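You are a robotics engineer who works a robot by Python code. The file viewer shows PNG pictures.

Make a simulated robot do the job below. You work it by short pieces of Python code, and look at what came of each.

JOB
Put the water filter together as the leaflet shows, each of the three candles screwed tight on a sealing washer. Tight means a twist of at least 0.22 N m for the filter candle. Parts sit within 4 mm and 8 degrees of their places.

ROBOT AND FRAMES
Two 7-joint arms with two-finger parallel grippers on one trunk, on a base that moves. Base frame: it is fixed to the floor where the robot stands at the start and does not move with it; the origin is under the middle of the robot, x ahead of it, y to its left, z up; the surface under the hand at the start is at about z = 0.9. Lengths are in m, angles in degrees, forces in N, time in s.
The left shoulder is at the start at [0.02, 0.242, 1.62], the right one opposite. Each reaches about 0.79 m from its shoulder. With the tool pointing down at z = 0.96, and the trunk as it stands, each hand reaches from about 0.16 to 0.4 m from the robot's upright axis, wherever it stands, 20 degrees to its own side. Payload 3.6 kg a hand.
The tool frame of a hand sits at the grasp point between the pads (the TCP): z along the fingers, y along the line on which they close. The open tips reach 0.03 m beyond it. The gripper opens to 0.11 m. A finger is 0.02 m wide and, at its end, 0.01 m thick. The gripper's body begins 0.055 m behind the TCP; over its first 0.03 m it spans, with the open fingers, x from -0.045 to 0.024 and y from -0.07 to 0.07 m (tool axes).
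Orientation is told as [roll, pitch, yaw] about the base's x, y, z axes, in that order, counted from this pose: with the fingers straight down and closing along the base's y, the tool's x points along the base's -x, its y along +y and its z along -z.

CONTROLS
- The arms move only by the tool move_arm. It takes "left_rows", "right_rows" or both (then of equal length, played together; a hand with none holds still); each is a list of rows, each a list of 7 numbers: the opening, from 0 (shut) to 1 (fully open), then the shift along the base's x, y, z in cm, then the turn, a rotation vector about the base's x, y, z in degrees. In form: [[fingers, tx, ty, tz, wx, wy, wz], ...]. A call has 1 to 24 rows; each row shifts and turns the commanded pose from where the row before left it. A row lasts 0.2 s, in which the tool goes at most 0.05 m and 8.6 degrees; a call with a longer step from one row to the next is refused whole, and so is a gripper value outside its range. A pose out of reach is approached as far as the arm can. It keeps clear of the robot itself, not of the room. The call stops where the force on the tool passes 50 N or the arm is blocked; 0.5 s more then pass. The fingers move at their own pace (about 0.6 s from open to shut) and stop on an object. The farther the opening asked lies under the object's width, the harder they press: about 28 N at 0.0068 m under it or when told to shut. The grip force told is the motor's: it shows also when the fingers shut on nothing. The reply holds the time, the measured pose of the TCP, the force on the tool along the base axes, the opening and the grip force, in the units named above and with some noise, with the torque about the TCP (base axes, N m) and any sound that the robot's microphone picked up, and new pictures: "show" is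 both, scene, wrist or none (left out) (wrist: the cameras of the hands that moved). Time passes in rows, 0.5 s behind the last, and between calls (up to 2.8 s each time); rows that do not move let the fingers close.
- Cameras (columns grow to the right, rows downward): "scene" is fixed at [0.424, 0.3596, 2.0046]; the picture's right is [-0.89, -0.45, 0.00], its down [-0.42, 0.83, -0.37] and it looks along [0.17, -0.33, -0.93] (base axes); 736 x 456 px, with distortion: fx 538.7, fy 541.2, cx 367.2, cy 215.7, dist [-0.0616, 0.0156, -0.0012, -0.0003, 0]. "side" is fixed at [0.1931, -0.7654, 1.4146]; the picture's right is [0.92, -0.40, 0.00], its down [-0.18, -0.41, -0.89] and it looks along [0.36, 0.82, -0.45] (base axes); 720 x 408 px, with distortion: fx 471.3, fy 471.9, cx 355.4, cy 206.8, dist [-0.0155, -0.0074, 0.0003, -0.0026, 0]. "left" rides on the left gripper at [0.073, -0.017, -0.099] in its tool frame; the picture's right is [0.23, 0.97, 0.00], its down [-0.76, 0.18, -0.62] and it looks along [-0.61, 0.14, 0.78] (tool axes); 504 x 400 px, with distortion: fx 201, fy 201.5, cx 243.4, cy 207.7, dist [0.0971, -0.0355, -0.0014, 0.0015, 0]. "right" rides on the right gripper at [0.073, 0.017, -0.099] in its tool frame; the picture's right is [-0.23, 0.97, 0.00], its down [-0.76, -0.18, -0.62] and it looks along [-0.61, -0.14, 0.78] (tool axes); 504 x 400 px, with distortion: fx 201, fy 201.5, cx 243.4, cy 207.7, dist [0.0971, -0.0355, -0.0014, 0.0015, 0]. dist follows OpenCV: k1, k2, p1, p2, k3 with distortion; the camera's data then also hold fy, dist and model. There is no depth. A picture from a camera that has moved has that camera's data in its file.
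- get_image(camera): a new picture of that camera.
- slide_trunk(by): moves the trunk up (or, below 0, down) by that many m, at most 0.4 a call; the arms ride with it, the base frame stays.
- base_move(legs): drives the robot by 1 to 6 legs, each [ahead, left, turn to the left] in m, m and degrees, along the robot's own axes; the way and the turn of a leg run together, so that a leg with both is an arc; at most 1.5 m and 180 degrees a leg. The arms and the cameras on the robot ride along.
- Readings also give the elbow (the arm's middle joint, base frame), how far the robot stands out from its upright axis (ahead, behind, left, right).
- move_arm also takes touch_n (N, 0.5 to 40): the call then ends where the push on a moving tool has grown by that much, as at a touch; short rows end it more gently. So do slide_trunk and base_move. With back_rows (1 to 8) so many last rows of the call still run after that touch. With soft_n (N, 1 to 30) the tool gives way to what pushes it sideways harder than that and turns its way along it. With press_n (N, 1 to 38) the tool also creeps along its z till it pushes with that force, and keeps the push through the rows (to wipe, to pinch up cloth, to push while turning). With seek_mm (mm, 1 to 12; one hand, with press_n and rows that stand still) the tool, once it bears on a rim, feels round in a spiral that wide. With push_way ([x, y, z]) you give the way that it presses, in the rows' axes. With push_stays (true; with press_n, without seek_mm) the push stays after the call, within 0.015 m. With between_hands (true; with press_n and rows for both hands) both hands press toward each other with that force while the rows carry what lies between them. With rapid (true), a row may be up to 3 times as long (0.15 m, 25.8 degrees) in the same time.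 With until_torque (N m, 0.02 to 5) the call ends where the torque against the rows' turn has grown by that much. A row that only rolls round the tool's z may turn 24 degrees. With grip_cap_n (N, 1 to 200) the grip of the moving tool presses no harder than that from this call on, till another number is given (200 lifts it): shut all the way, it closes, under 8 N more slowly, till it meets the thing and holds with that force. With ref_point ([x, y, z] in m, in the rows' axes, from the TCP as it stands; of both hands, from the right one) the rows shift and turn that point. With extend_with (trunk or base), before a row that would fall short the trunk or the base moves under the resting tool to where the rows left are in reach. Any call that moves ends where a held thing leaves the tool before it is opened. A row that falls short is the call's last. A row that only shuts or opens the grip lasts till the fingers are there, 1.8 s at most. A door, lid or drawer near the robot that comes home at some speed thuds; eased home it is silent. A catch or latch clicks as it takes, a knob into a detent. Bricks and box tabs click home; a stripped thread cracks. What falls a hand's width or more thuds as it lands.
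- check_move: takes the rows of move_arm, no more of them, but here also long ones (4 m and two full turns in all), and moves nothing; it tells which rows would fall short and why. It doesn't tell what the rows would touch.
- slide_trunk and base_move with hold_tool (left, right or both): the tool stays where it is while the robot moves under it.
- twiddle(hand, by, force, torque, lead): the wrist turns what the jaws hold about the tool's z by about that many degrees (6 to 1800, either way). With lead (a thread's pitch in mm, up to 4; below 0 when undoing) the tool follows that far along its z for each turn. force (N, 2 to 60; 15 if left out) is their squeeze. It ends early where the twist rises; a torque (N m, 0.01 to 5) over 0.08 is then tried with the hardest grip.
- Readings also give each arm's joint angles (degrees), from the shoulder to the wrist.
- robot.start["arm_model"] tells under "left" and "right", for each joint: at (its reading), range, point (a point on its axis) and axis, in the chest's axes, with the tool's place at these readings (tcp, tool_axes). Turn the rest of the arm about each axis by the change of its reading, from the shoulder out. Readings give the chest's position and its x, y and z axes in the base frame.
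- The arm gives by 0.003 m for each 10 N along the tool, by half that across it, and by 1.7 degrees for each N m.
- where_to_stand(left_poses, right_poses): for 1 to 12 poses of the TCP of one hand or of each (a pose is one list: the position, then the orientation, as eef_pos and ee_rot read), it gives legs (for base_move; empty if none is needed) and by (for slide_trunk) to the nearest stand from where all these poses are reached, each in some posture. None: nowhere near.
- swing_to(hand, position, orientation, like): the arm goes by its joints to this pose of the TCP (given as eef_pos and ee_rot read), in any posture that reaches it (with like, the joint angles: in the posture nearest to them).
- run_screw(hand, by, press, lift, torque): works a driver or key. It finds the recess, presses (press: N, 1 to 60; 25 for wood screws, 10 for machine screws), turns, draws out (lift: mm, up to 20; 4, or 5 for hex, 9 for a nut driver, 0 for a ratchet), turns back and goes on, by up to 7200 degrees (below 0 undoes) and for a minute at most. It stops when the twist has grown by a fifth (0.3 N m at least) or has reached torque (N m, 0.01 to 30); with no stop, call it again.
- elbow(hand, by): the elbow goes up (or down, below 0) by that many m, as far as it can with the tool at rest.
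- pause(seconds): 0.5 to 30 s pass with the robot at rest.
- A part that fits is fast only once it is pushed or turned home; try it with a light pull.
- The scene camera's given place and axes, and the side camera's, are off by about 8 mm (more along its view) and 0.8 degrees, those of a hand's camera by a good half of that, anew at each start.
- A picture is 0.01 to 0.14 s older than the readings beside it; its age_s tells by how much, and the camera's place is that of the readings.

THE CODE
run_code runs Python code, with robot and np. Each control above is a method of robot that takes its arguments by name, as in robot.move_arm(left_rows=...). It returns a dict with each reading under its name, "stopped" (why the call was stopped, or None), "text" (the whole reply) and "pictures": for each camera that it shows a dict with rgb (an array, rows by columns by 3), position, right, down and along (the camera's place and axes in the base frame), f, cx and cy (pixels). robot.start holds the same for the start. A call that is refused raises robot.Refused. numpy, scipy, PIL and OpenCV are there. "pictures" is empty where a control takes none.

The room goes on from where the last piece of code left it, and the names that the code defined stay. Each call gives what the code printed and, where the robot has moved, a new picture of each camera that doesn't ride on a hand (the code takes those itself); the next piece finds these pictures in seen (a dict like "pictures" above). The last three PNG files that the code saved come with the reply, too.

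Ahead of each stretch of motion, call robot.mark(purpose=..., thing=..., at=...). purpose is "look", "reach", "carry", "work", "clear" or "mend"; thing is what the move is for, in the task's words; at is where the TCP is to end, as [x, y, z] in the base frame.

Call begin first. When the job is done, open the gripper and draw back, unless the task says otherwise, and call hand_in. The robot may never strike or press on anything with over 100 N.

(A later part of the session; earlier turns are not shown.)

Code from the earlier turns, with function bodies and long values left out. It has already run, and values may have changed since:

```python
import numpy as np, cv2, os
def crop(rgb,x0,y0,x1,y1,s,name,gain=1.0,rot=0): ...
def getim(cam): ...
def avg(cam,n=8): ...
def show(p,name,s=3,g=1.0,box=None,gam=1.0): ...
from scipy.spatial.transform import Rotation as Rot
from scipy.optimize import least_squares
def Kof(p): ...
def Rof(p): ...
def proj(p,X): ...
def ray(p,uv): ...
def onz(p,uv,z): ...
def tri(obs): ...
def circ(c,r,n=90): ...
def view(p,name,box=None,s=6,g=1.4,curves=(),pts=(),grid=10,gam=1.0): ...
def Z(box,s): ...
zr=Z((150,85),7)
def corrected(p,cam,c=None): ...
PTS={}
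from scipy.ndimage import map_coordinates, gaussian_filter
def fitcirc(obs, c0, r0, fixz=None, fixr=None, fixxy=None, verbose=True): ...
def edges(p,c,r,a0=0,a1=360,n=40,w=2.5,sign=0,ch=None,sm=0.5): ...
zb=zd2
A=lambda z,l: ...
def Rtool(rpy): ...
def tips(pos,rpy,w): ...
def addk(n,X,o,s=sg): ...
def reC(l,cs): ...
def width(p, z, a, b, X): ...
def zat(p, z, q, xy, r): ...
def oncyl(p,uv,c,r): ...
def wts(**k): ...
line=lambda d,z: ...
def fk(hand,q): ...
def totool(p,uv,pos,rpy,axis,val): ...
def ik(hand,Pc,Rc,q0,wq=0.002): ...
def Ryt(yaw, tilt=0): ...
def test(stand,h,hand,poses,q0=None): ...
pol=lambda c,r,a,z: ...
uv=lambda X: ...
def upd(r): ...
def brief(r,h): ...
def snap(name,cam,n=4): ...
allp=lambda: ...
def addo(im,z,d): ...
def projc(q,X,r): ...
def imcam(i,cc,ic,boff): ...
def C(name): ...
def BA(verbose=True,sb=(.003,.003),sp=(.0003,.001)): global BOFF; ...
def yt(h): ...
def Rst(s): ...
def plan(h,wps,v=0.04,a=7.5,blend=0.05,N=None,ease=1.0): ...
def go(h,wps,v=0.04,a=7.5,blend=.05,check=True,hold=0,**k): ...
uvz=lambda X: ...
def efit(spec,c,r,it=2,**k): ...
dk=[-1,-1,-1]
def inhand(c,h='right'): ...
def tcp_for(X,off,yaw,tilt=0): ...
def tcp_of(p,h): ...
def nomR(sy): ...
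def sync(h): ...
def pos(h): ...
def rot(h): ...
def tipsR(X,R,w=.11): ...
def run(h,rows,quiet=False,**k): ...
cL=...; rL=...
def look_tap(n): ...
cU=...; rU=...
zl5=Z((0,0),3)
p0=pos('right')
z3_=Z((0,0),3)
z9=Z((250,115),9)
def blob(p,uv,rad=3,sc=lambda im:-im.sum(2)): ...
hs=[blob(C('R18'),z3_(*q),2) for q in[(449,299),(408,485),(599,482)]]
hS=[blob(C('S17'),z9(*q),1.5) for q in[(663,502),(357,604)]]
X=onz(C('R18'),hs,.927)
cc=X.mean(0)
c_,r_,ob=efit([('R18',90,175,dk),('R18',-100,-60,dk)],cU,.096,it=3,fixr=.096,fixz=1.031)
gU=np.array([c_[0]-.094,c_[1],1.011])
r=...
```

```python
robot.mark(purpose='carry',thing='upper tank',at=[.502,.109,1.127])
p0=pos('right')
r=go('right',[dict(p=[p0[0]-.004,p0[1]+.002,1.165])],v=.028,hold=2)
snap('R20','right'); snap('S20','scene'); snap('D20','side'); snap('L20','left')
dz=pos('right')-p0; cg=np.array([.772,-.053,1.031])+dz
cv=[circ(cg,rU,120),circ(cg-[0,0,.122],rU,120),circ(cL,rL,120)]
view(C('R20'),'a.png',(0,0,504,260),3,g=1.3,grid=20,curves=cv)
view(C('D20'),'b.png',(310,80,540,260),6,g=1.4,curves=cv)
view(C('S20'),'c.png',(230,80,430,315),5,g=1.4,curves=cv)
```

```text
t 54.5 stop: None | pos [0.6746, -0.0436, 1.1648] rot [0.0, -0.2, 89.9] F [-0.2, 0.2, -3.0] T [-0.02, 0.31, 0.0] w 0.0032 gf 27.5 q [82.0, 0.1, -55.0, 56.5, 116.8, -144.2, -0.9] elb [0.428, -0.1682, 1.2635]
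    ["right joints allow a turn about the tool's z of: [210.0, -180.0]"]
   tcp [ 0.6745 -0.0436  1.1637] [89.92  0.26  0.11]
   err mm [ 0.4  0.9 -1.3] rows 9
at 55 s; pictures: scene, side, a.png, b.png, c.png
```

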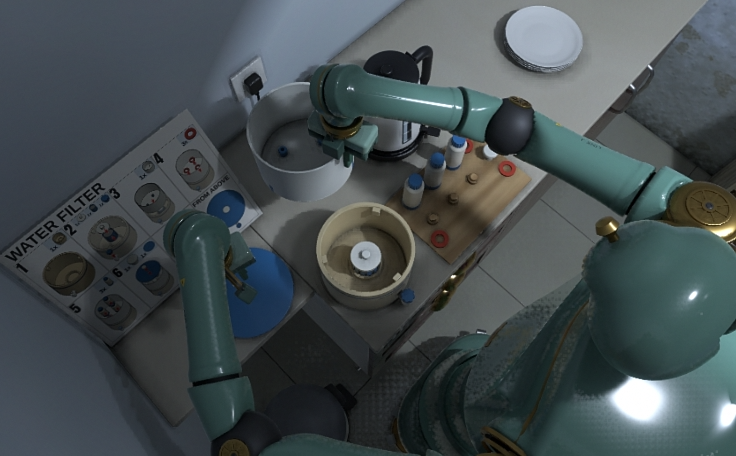

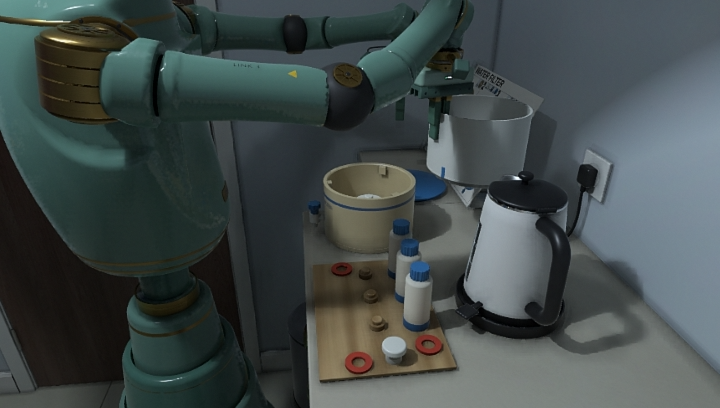

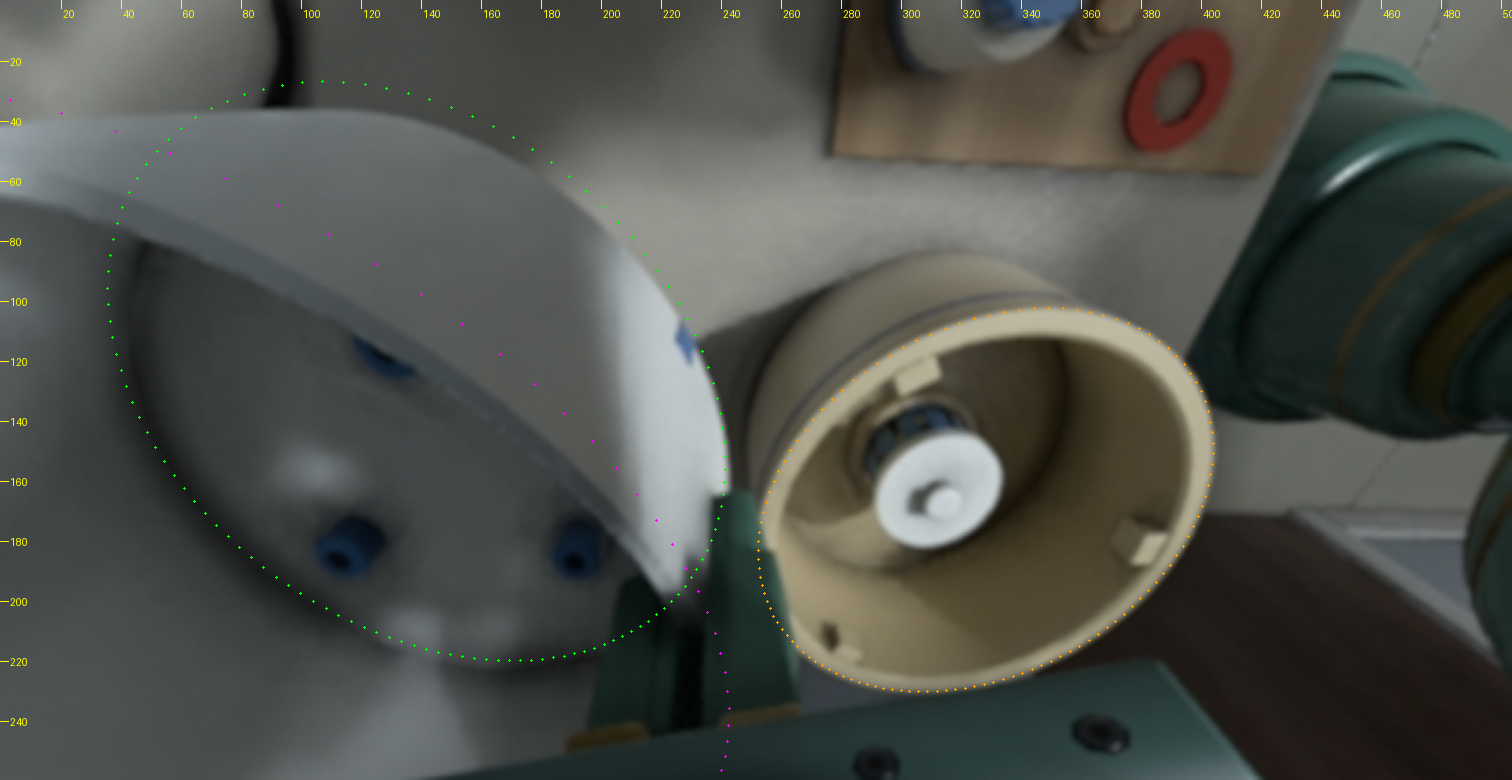

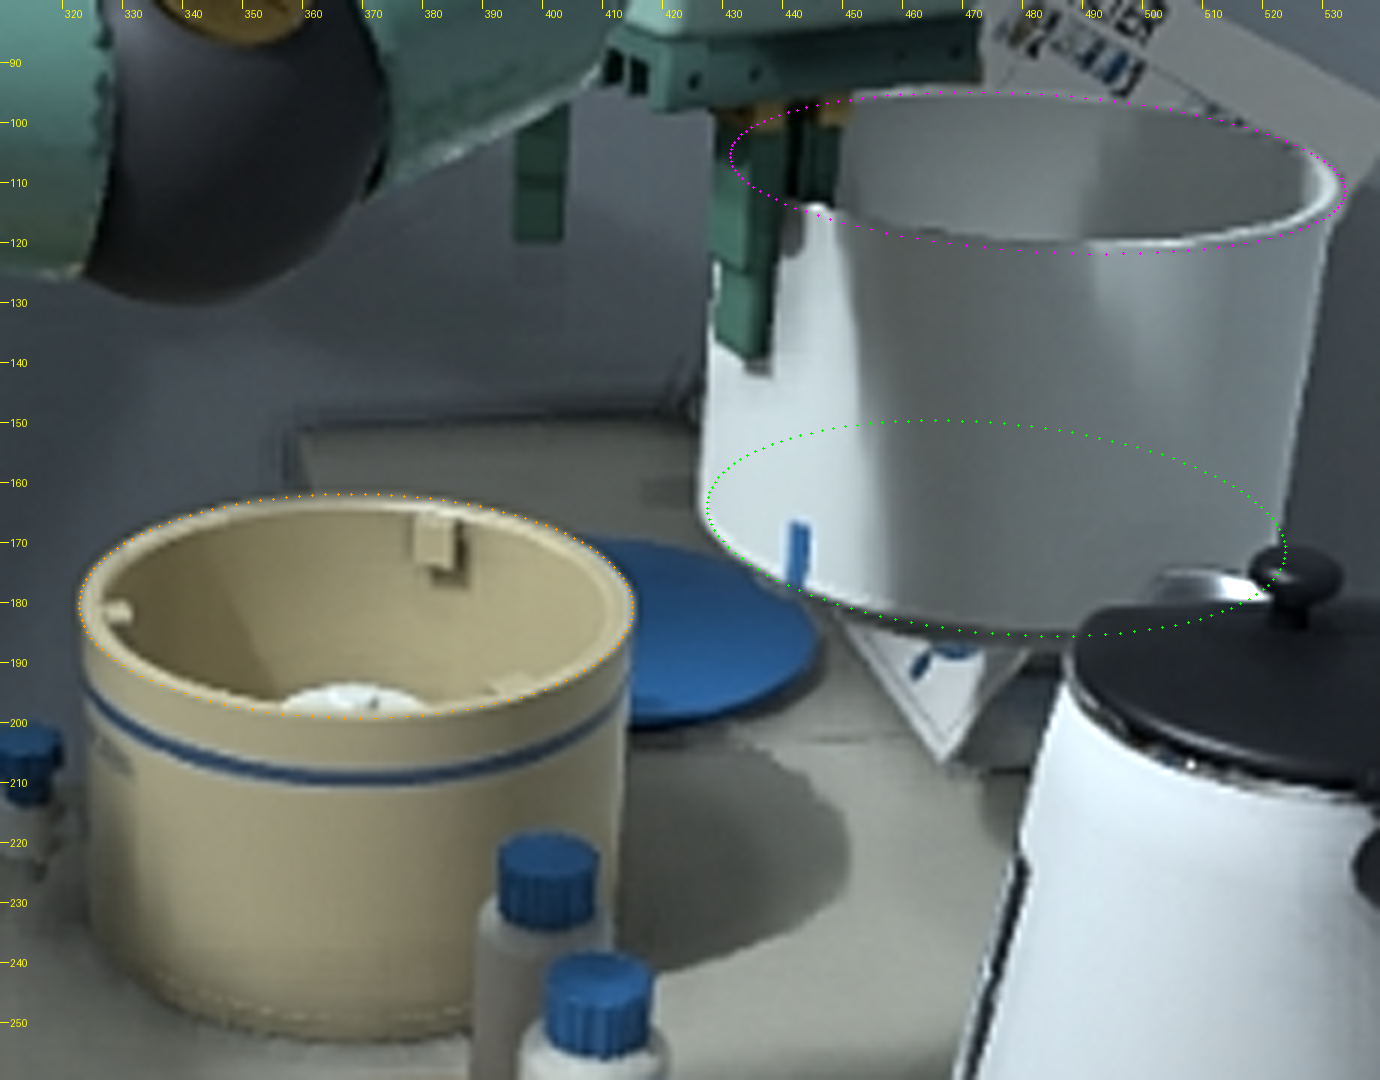

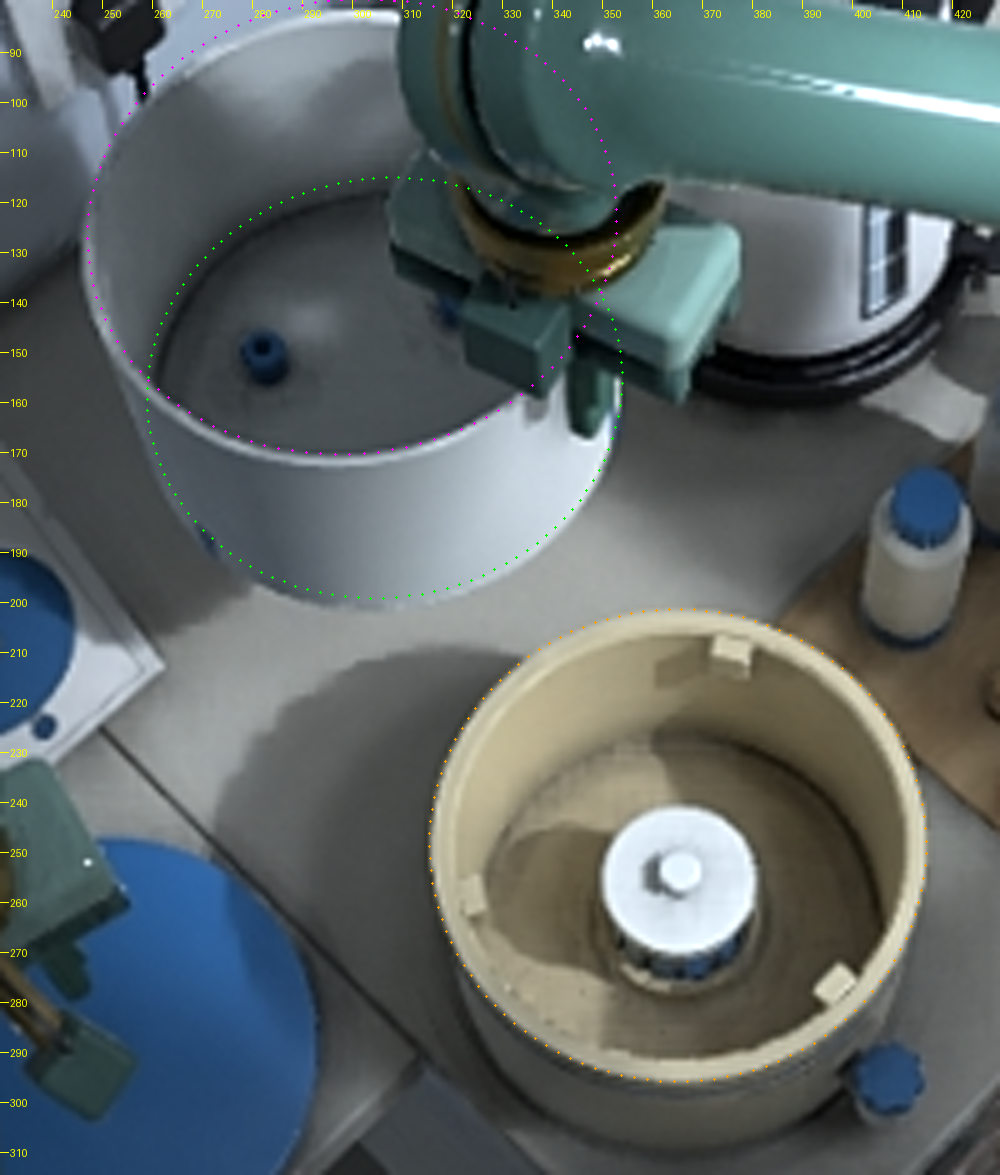

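```python
HU=.122
def tankpts(x,r,z,a): # x: rim centre xyz, tilt rx, ry (rad), mark azimuth (rad)
    a=np.atleast_1d(a); Rm=Rot.from_rotvec([x[3],x[4],0]).as_matrix()
    return x[:3]+np.c_[r*np.cos(a),r*np.sin(a),np.full(len(a),z)]@Rm.T
def curve_res(p,uv,Q):
    q=proj(p,Q); d=np.linalg.norm(uv[:,None]-q[None],axis=2); k=np.clip(d.argmin(1),1,len(q)-2)
    t=q[k+1]-q[k-1]; t/=np.linalg.norm(t,axis=1,keepdims=True); e=uv-q[k]; return e[:,0]*t[:,1]-e[:,1]*t[:,0]
def fittank(x0,spec,pts,it=3,st=0.01):
    x=np.array(x0,float)
    for j in range(it):
        ob=[]
        for i,z,a0,a1,ch in spec:
            c=tankpts(x,0,z,0)[0]; e=edges(C(i),c,.096,a0,a1,n=max(8,int(abs(a1-a0)/5)),w=[3,2,1.3][j],ch=ch)
            if len(e): ob.append((C(i),e,z,np.radians(np.linspace(a0-15,a1+15,300))))
        def res(x):
            r=[curve_res(p,e,tankpts(x,.096,z,a))/.5 for p,e,z,a in ob]
            for i,uv,rr,z,da in pts: r.append((proj(C(i),tankpts(x,rr,z,x[5]+np.radians(da)))[0]-uv)/.3)
            r.append(x[3:5]/st); r.append([(x[5]-x0[5])/1.]); return np.concatenate(r)
        s=least_squares(res,x,x_scale=[.001]*3+[.01]*3,loss='soft_l1'); x=s.x
    print('rim c',x[:3],'tilt',np.degrees(x[3:5]).round(2),'mark az',np.degrees(x[5]).round(2),'bottom c',tankpts(x,0,-HU,0)[0],'rms',np.sqrt((s.fun**2).mean()).round(2),'pt res',np.round(s.fun[-3-2*len(pts):-3]*.3,1))
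    return x
bl=lambda im:im[...,2]-im[...,0]
zS=Z((230,80),5); zD=Z((310,80),6)
pts=[('S20',blob(C('S20'),zS(262,346),1.5),.046,-.103,180),('D20',zD(799,555),.096,-.111,0)]
xU=fittank([.7685,-.046,1.182,0,0,np.radians(197)],[('S20',0,-60,160,dk),('D20',0,215,345,[1,1,1]),('D20',0,-10,90,dk),('S20',-HU,70,170,None),('D20',-HU,170,260,dk)],pts)
a=np.radians(np.arange(0,360,3))
cv=[tankpts(xU,.096,0,a),tankpts(xU,.096,-HU,a)]; pp=list(tankpts(xU,.046,-.103,xU[5]+np.radians([60,180,300])))+list(tankpts(xU,.096,-.111,xU[5]+np.radians([0,120,240])))
view(C('R20'),'a.png',(0,0,504,260),3,g=1.3,grid=20,curves=cv,pts=pp)
view(C('D20'),'b.png',(400,80,540,200),8,g=1.4,curves=cv,pts=pp)
view(C('L20'),'c.png',(0,0,300,260),4,g=1.2,curves=cv,pts=pp)
```

```text
rim c [ 0.7663 -0.0441  1.1827] tilt [-0.12 -0.51] mark az 197.19 bottom c [ 0.7674 -0.0444  1.0607] rms 0.8 pt res [ 0.2  0.2 -0.  -0.2]
at 55 s; pictures: a.png, b.png, c.png
```

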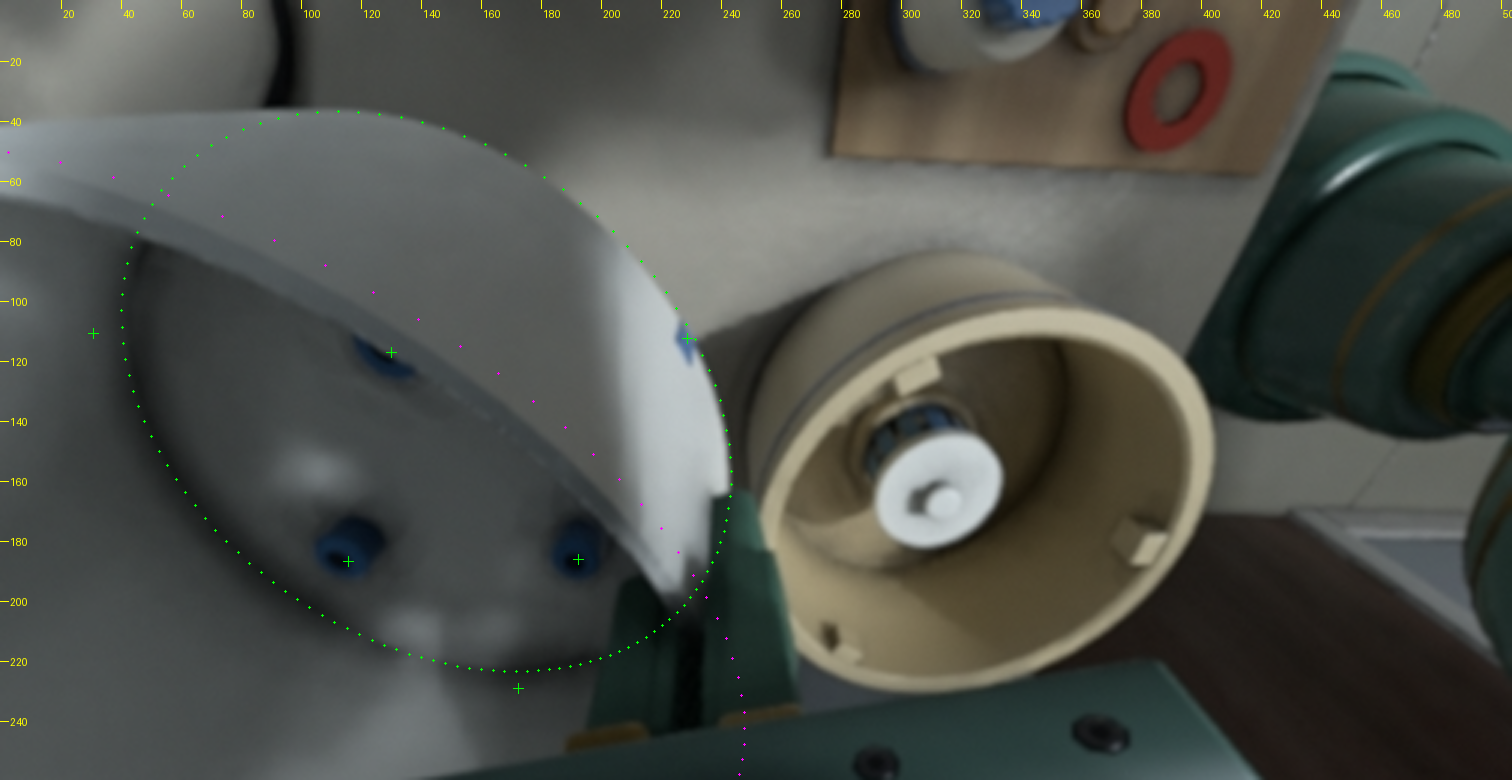

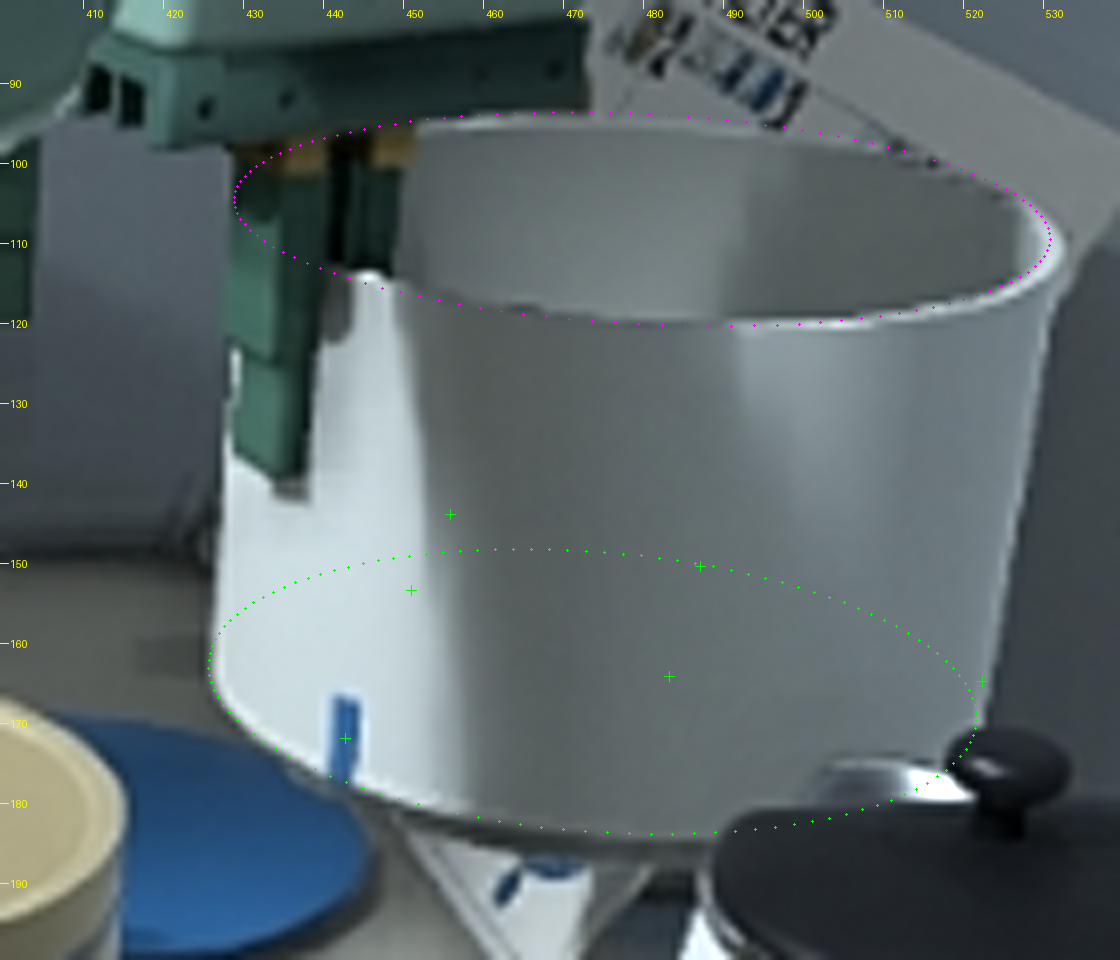

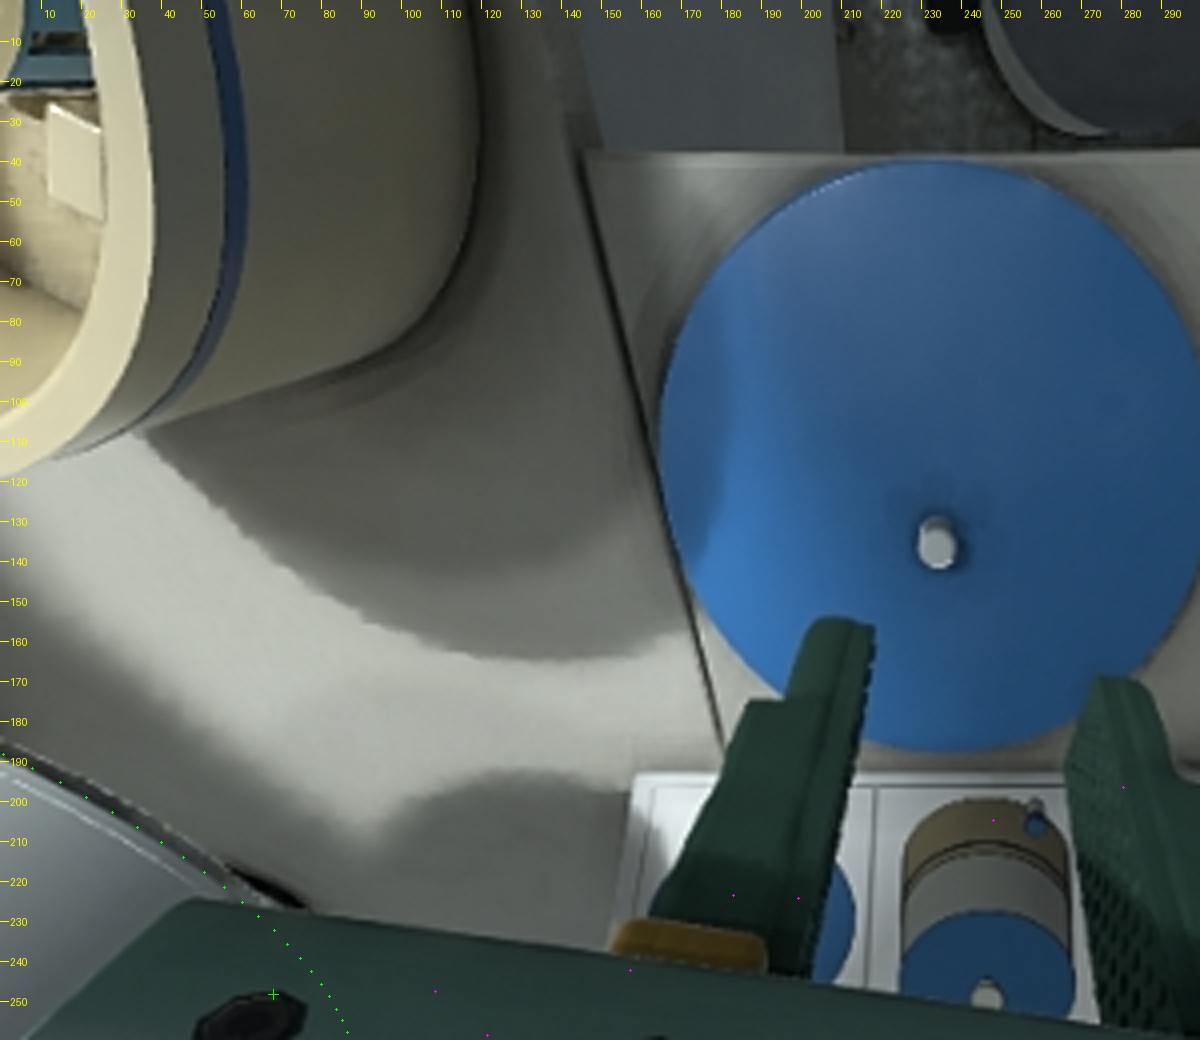

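```python
offU=inhand([.7683,-.0445,1.0607]); print(offU)
yawU=90+163.2-197.0
tg=tcp_for([.5785,.055,1.0434],offU,yawU); print(tg,yawU)
r=go('right',[dict(p=[tg[0],tg[1],1.163],yaw=yawU,tilt=0,b=.012),dict(p=tg)],v=.028,hold=2)
snap('R21','right'); snap('S21','scene',6); snap('D21','side',6); snap('L21','left')
bc=pos('right')+rot('right')@offU
xU=np.r_[bc+[0,0,HU],0,0,np.radians(163.2)]
def showU(n,xU):
    a=np.radians(np.arange(0,360,3))
    cv=[tankpts(xU,.097,0,a),tankpts(xU,.097,-HU,a),circ(cL,.097,120)]; pp=list(tankpts(xU,.046,-.103,xU[5]+np.radians([60,180,300])))+list(tankpts(xU,.097,-.111,xU[5]+np.radians([0,120,240])))
    view(C('R'+n),'a.png',(20,0,330,240),4,g=1.4,curves=cv,pts=pp)
    view(C('D'+n),'b.png',(300,95,440,230),8,g=1.4,curves=cv,pts=pp)
    view(C('S'+n),'c.png',(300,165,430,320),7,g=1.4,curves=cv,pts=pp)
showU('21',xU)
```

```text
[ 0.0013 -0.094   0.1028]
[0.5011 0.1083 1.1462] 56.19999999999999
t 57.1 stop: None | pos [0.5005, 0.1103, 1.1462] rot [0.1, -0.2, 56.1] F [0.4, -0.4, -3.0] T [0.14, 0.23, -0.01] w 0.0032 gf 27.6 q [89.1, 1.1, -81.2, 98.7, 129.7, -122.9, 68.4] elb [0.4295, -0.1687, 1.2916]
    ["right joints allow a turn about the tool's z of: [160.0, -260.0]"]
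   tcp [0.5    0.1092 1.1457] [56.07  0.1   0.04]
   err mm [-1.1  0.9 -0.5] rows 12
at 57 s; pictures: scene, side, a.png, b.png, c.png
```

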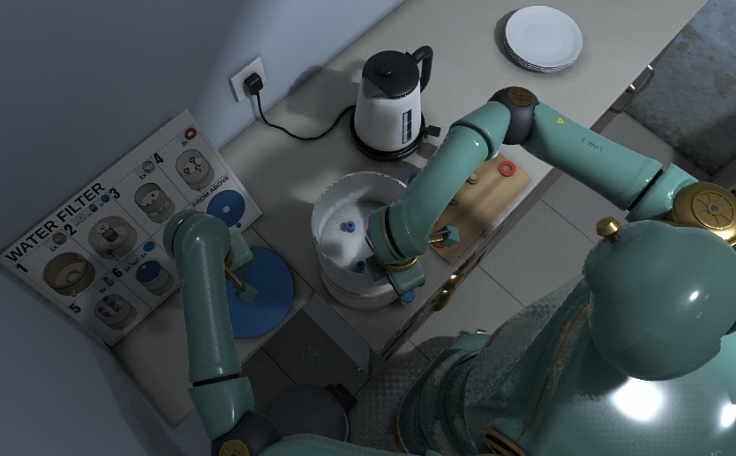

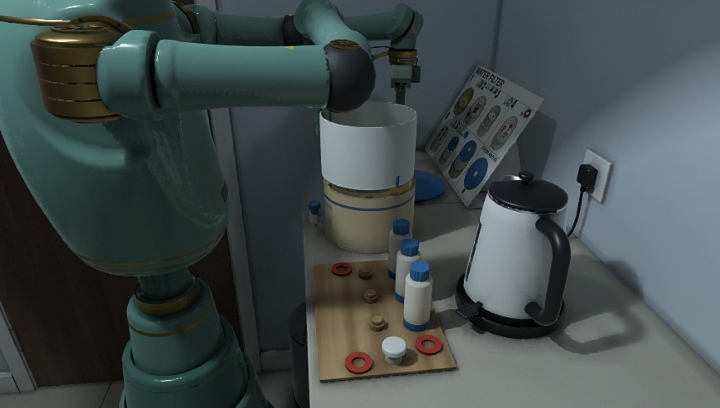

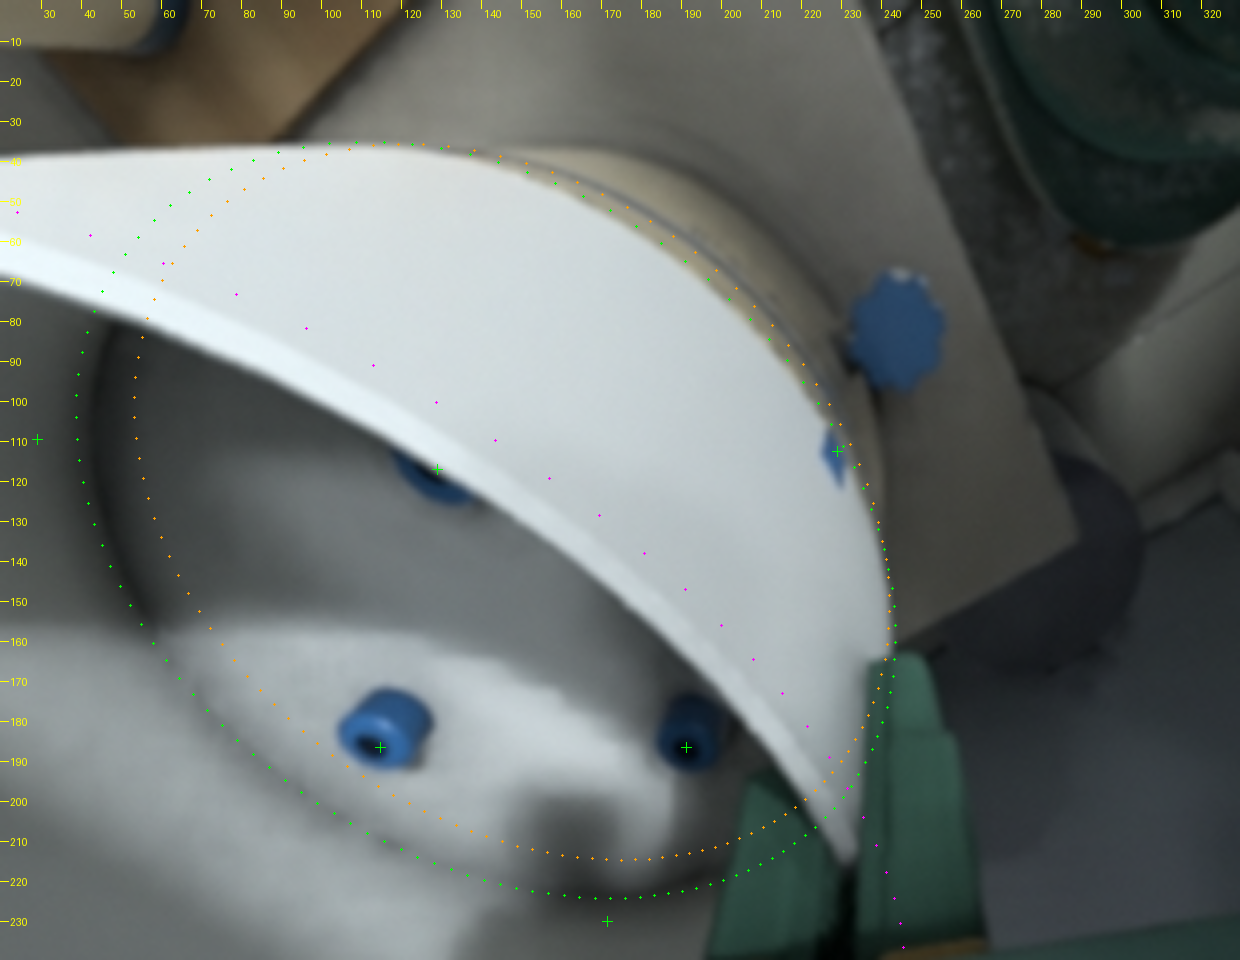

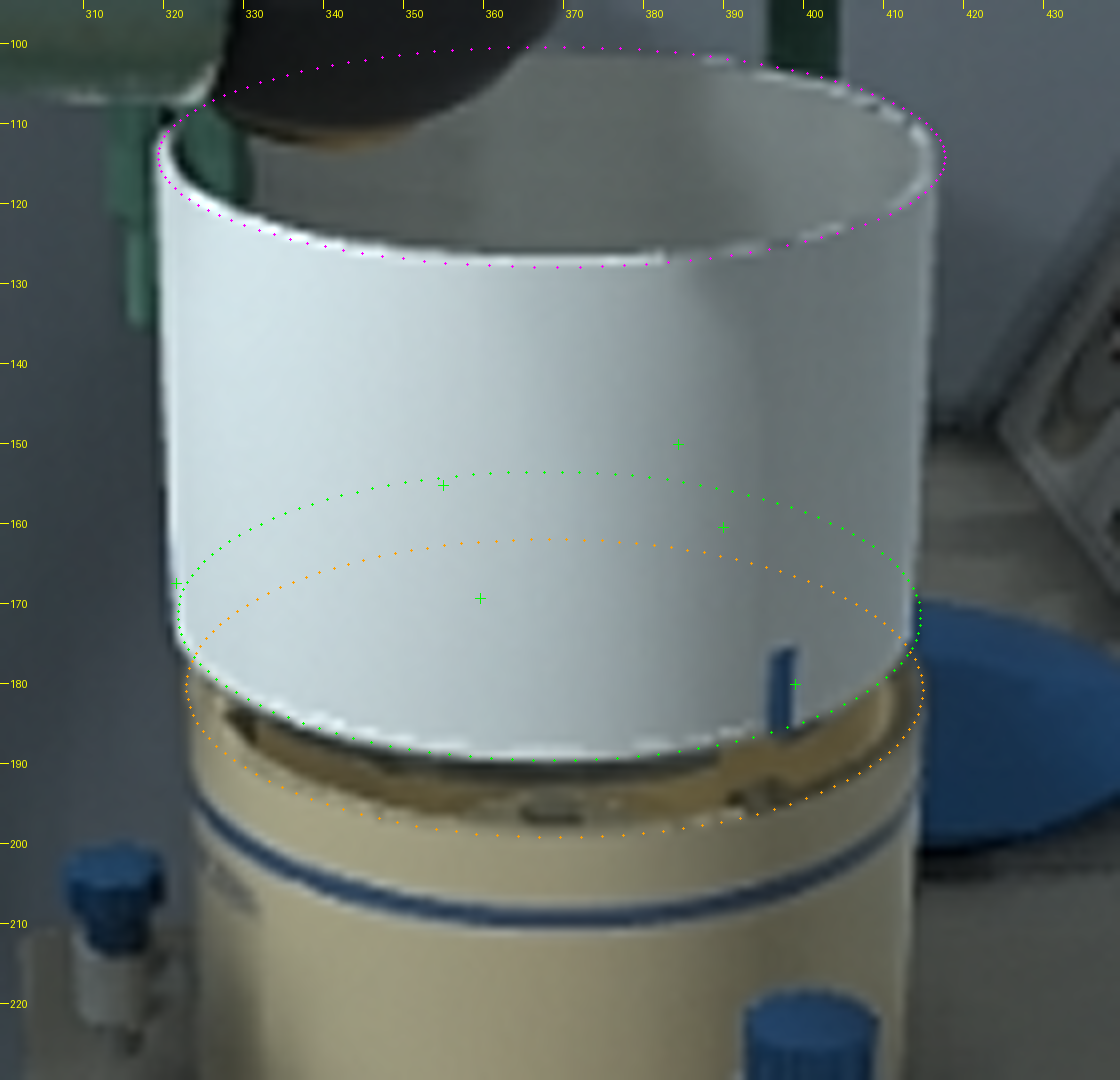

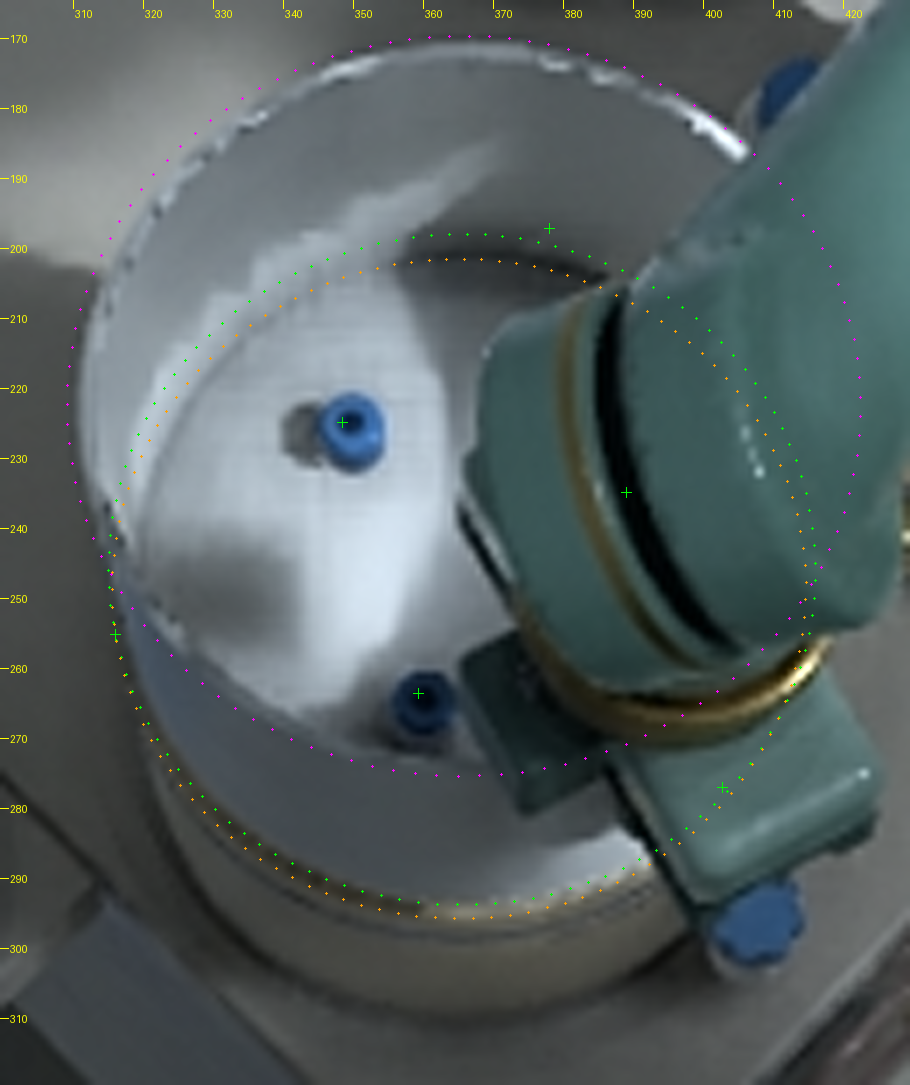

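```python
zS=Z((300,165),7); zD=Z((300,95),8)
pts=[('S21',blob(C('S21'),zS(351,421),1.5),.0465,-.103,180),('S21',blob(C('S21'),zS(423,698),1.2),.0465,-.103,300),('D21',zD(782,693),.096,-.111,120)]
xU=fittank(xU+[-.002,0,0,0,0,0],[('S21',0,-100,20,dk),('D21',0,180,320,[1,1,1]),('D21',0,-10,40,None),('S21',-HU,70,150,None),('D21',-HU,175,300,dk)],pts)
cL2,rL2,ob=efit([('S20',-180,180,dk),('D20',-20,160,None)],cL,.0965,it=3)
view(C('L21'),'a.png',(0,0,160,200),6,g=1.2,curves=[tankpts(xU,.096,-HU,np.radians(np.arange(0,360,2))),circ(cL2,rL2,180)],pts=list(tankpts(xU,.096,-.111,xU[5]+np.radians([240])))+[PTS['lug1']])
view(C('D21'),'b.png',(315,165,425,215),12,g=1.8,grid=5,pts=[PTS['lug2']]+list(tankpts(xU,.0855,-.131,xU[5]+np.radians([120-7,120,120+7]))))
```

```text
rim c [0.575  0.0566 1.1653] tilt [-0.61  0.04] mark az 162.58 bottom c [0.5749 0.0553 1.0433] rms 1.16 pt res [ 0.1  0.1 -0.1 -0.4  0.  -1.5]
c [0.5782 0.0551 1.0223] r 0.0970 rms 0.16
at 57 s; pictures: a.png, b.png
```

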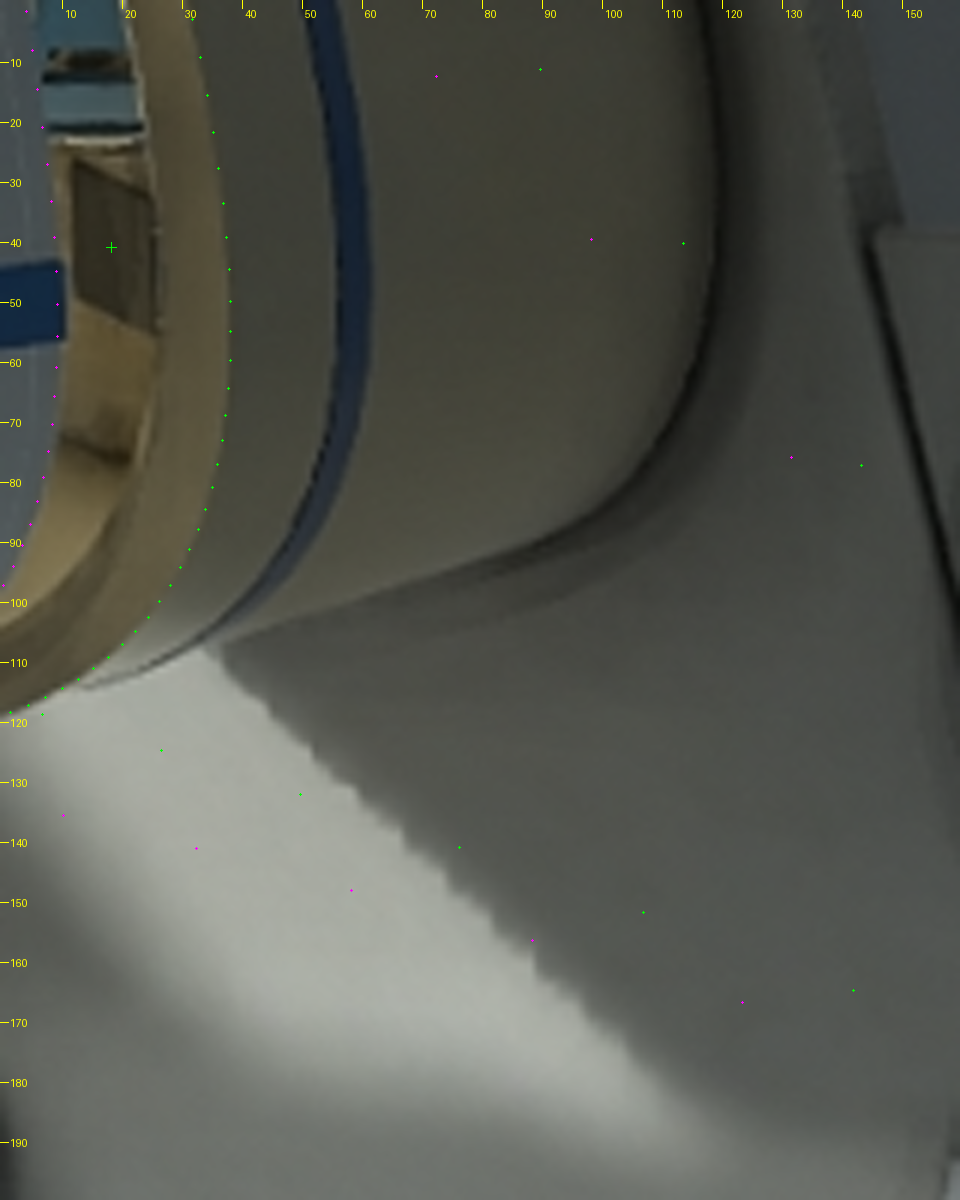

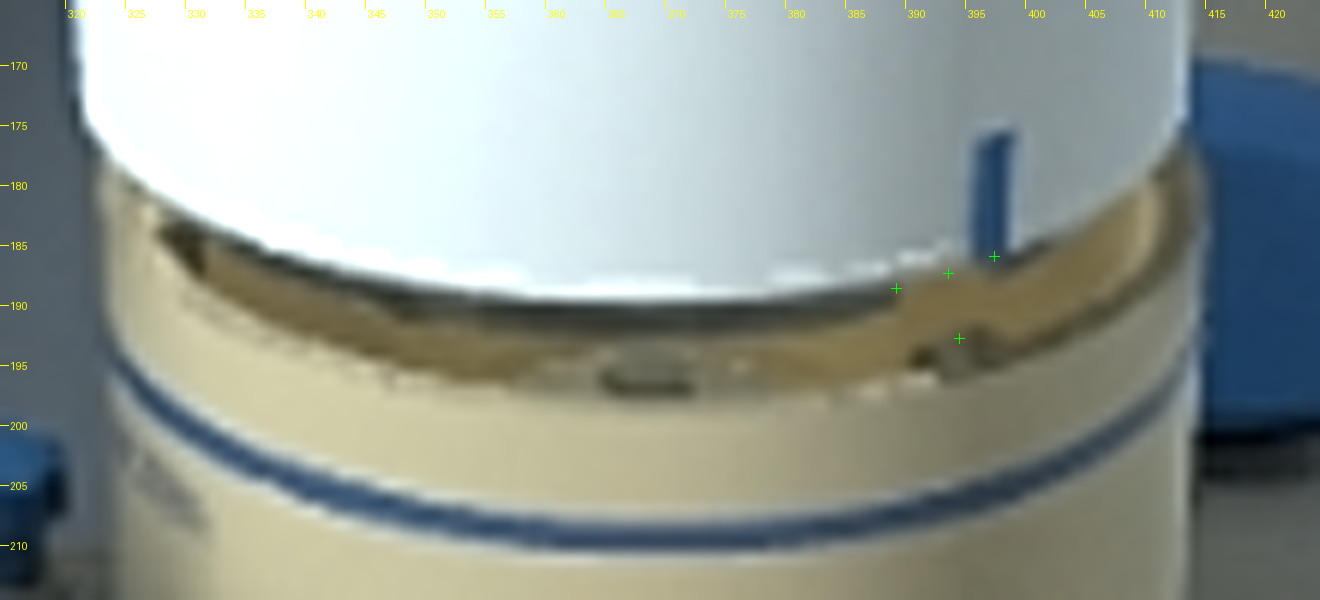

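```python
p=C('L21'); z6=Z((0,0),6)
lug=onz(p,A(z6,[(73,158),(155,193),(157,338),(75,300)]),1.0222); print(lug, lug.mean(0), PTS['lug1'])
sh=PTS['lug1']-lug.mean(0); sh[2]=0
for zb_ in(1.040,1.0415,1.043):
    m=onz(p,A(z6,[(64,258),(65,340)]),zb_)+sh; e=onz(p,A(z6,[(45,130),(62,400),(30,560)]),zb_)+sh
    print(zb_,'mark',m.mean(0),'az about lower centre',np.degrees(np.arctan2(*(m.mean(0)-cL2)[1::-1])).round(2),'radius',np.hypot(*(m.mean(0)-cL2)[:2]).round(4),np.hypot(*(e-cL2)[:,:2].T))
print('lug az',np.degrees(np.arctan2(*(PTS['lug1']-cL2)[1::-1])))
for spec in ([('S21',0,-100,20,dk),('D21',0,180,320,[1,1,1]),('D21',0,-10,40,None),('S21',-HU,70,150,None),('D21',-HU,175,300,dk)],):
    HU=.1235; pts[2]=('D21',zD(782,693),.096,-.114,120); xU=fittank(xU,spec,pts,st=.005)
    a=np.radians(np.arange(0,360,3))
cv=[tankpts(xU,.096,0,a),tankpts(xU,.096,-HU,a),circ(cL2,.097,120)]
view(C('D21'),'b.png',(310,95,430,215),9,g=1.4,curves=cv)
view(C('S21'),'c.png',(300,165,430,320),7,g=1.4,curves=cv)
```

```text
[[0.6314 0.1158 1.0222]
 [0.6372 0.1224 1.0222]
 [0.648  0.1106 1.0222]
 [0.6419 0.1043 1.0222]] [0.6396 0.1133 1.0222] [0.6393 0.1127 1.0217]
1.04 mark [0.6452 0.1178 1.04  ] az about lower centre 43.13 radius 0.0918 [0.0916 0.0917 0.0921]
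1.0415 mark [0.6456 0.1191 1.0415] az about lower centre 43.56 radius 0.0929 [0.0929 0.0927 0.0929]
1.043 mark [0.6459 0.1204 1.043 ] az about lower centre 43.99 radius 0.0941 [0.0941 0.0938 0.0937]
lug az 43.32880063244875
rim c [0.575  0.0566 1.1654] tilt [-0.55  0.09] mark az 162.71 bottom c [0.5748 0.0554 1.0419] rms 1.07 pt res [ 0.   0.2 -0.  -0.3 -0.  -0.1]
at 57 s; pictures: b.png, c.png
```

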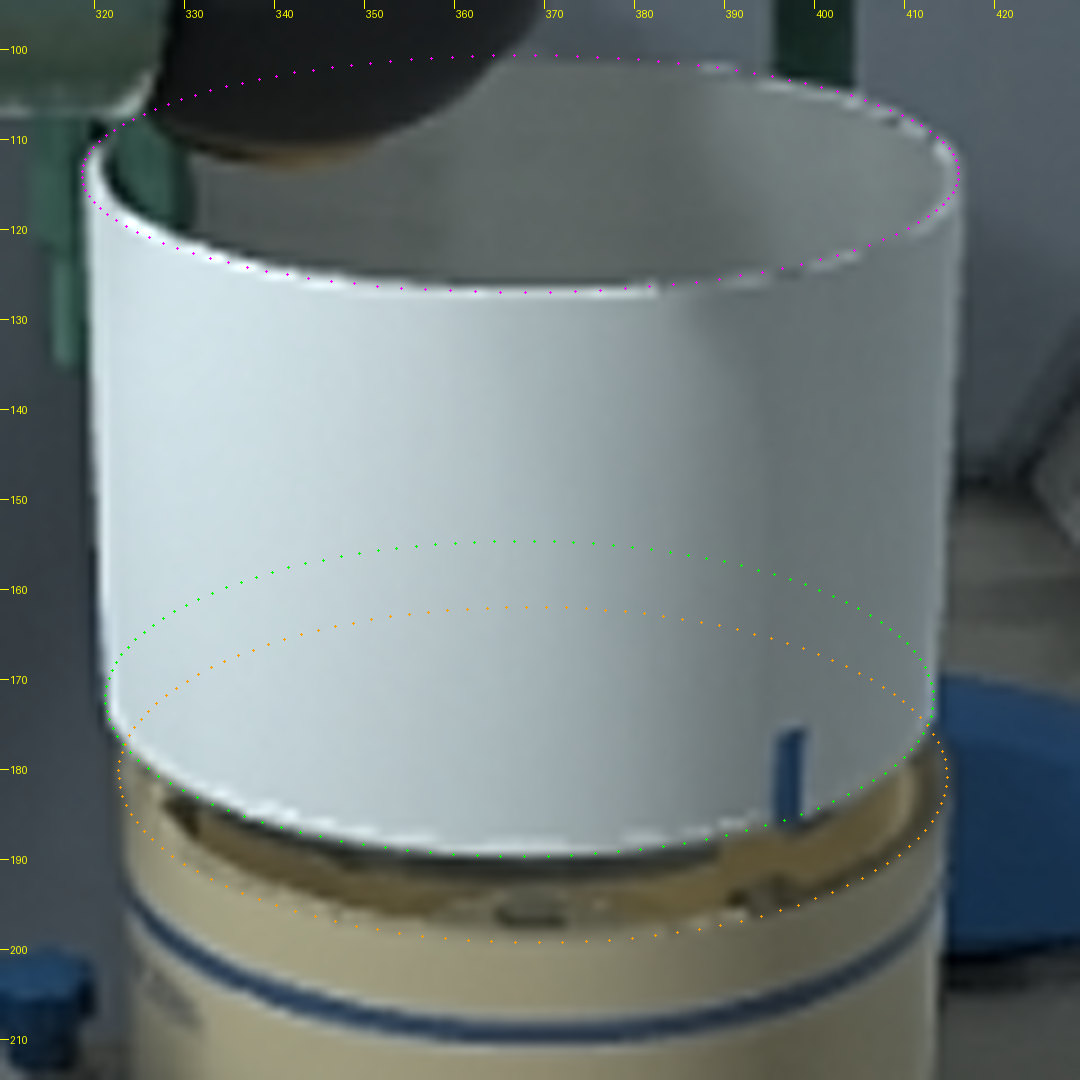

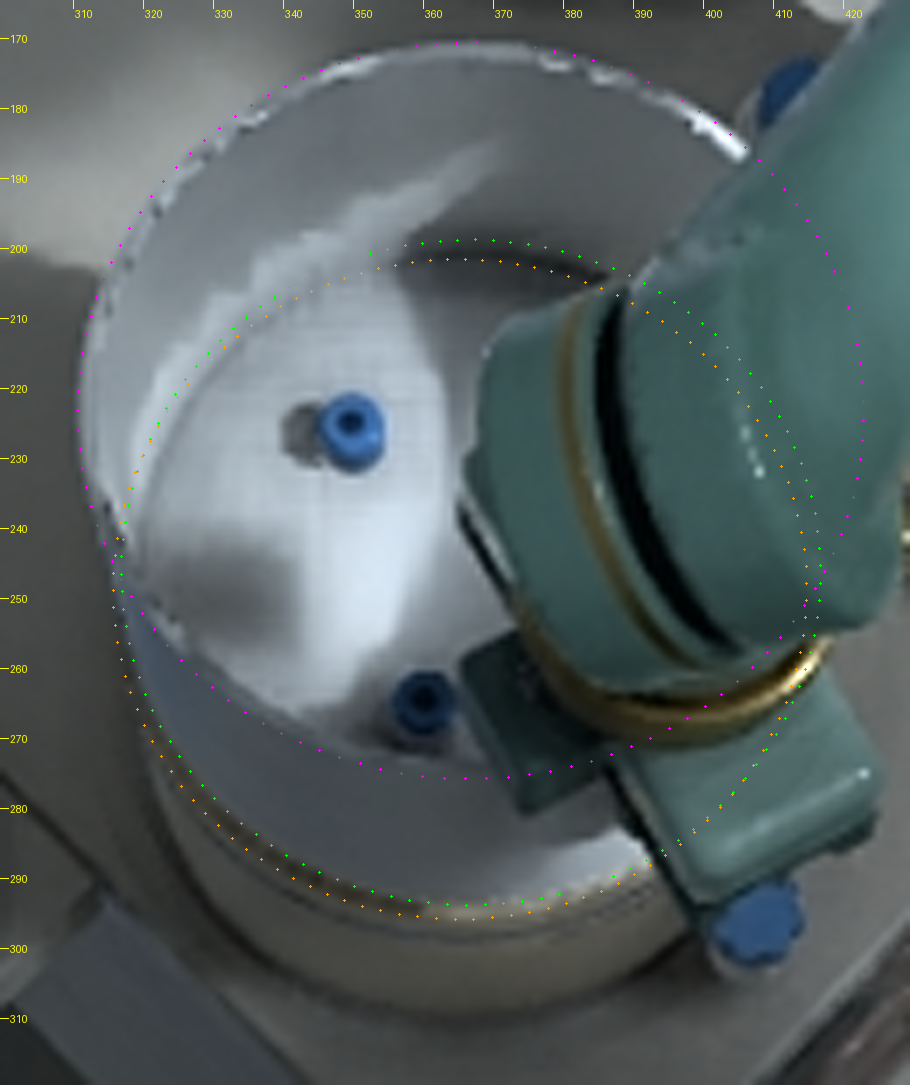

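```python
rows=[[0,.17,-.05,-.25,0,0,.4],[0,.08,-.02,-.25,0,0,.2]]+[[0,0,0,-.3,0,0,0]]*7
r=run('right',rows,touch_n=6)
snap('R22','right'); snap('S22','scene',6); snap('D22','side',6); snap('L22','left')
view(C('L22'),'a.png',(0,0,160,200),5,g=1.2,curves=[circ(cL2,rL2,180)],pts=[PTS['lug1']])
view(C('D22'),'b.png',(310,95,430,215),9,g=1.4,curves=[circ(cL2+[0,0,HU],.096,120),circ(cL2,.097,120)])
```

```text
t 59.0 stop: stopped in row 7 (right hand): the force on the tool changed by as much as was asked; the commanded pose now lies on the row's line, as far along as the tool got | pos [0.5036, 0.107, 1.1345] rot [-1.1, -0.7, 56.6] F [0.3, -0.8, -1.8] T [0.18, 0.0, -0.03] w 0.0032 gf 28.0 q [87.6, 1.5, -81.9, 99.3, 126.3, -122.2, 67.2] elb [0.4285, -0.1732, 1.2829]
    ["right joints allow a turn about the tool's z of: [160.0, -260.0]", "stopped in row 7 (right hand): the force on the tool changed by as much as was asked; the commanded pose now lies on the row's line, as far along as the tool got"]
   tcp [0.5029 0.1071 1.1342] [56.52  0.78 -1.1 ]
at 59 s; pictures: scene, side, a.png, b.png
```

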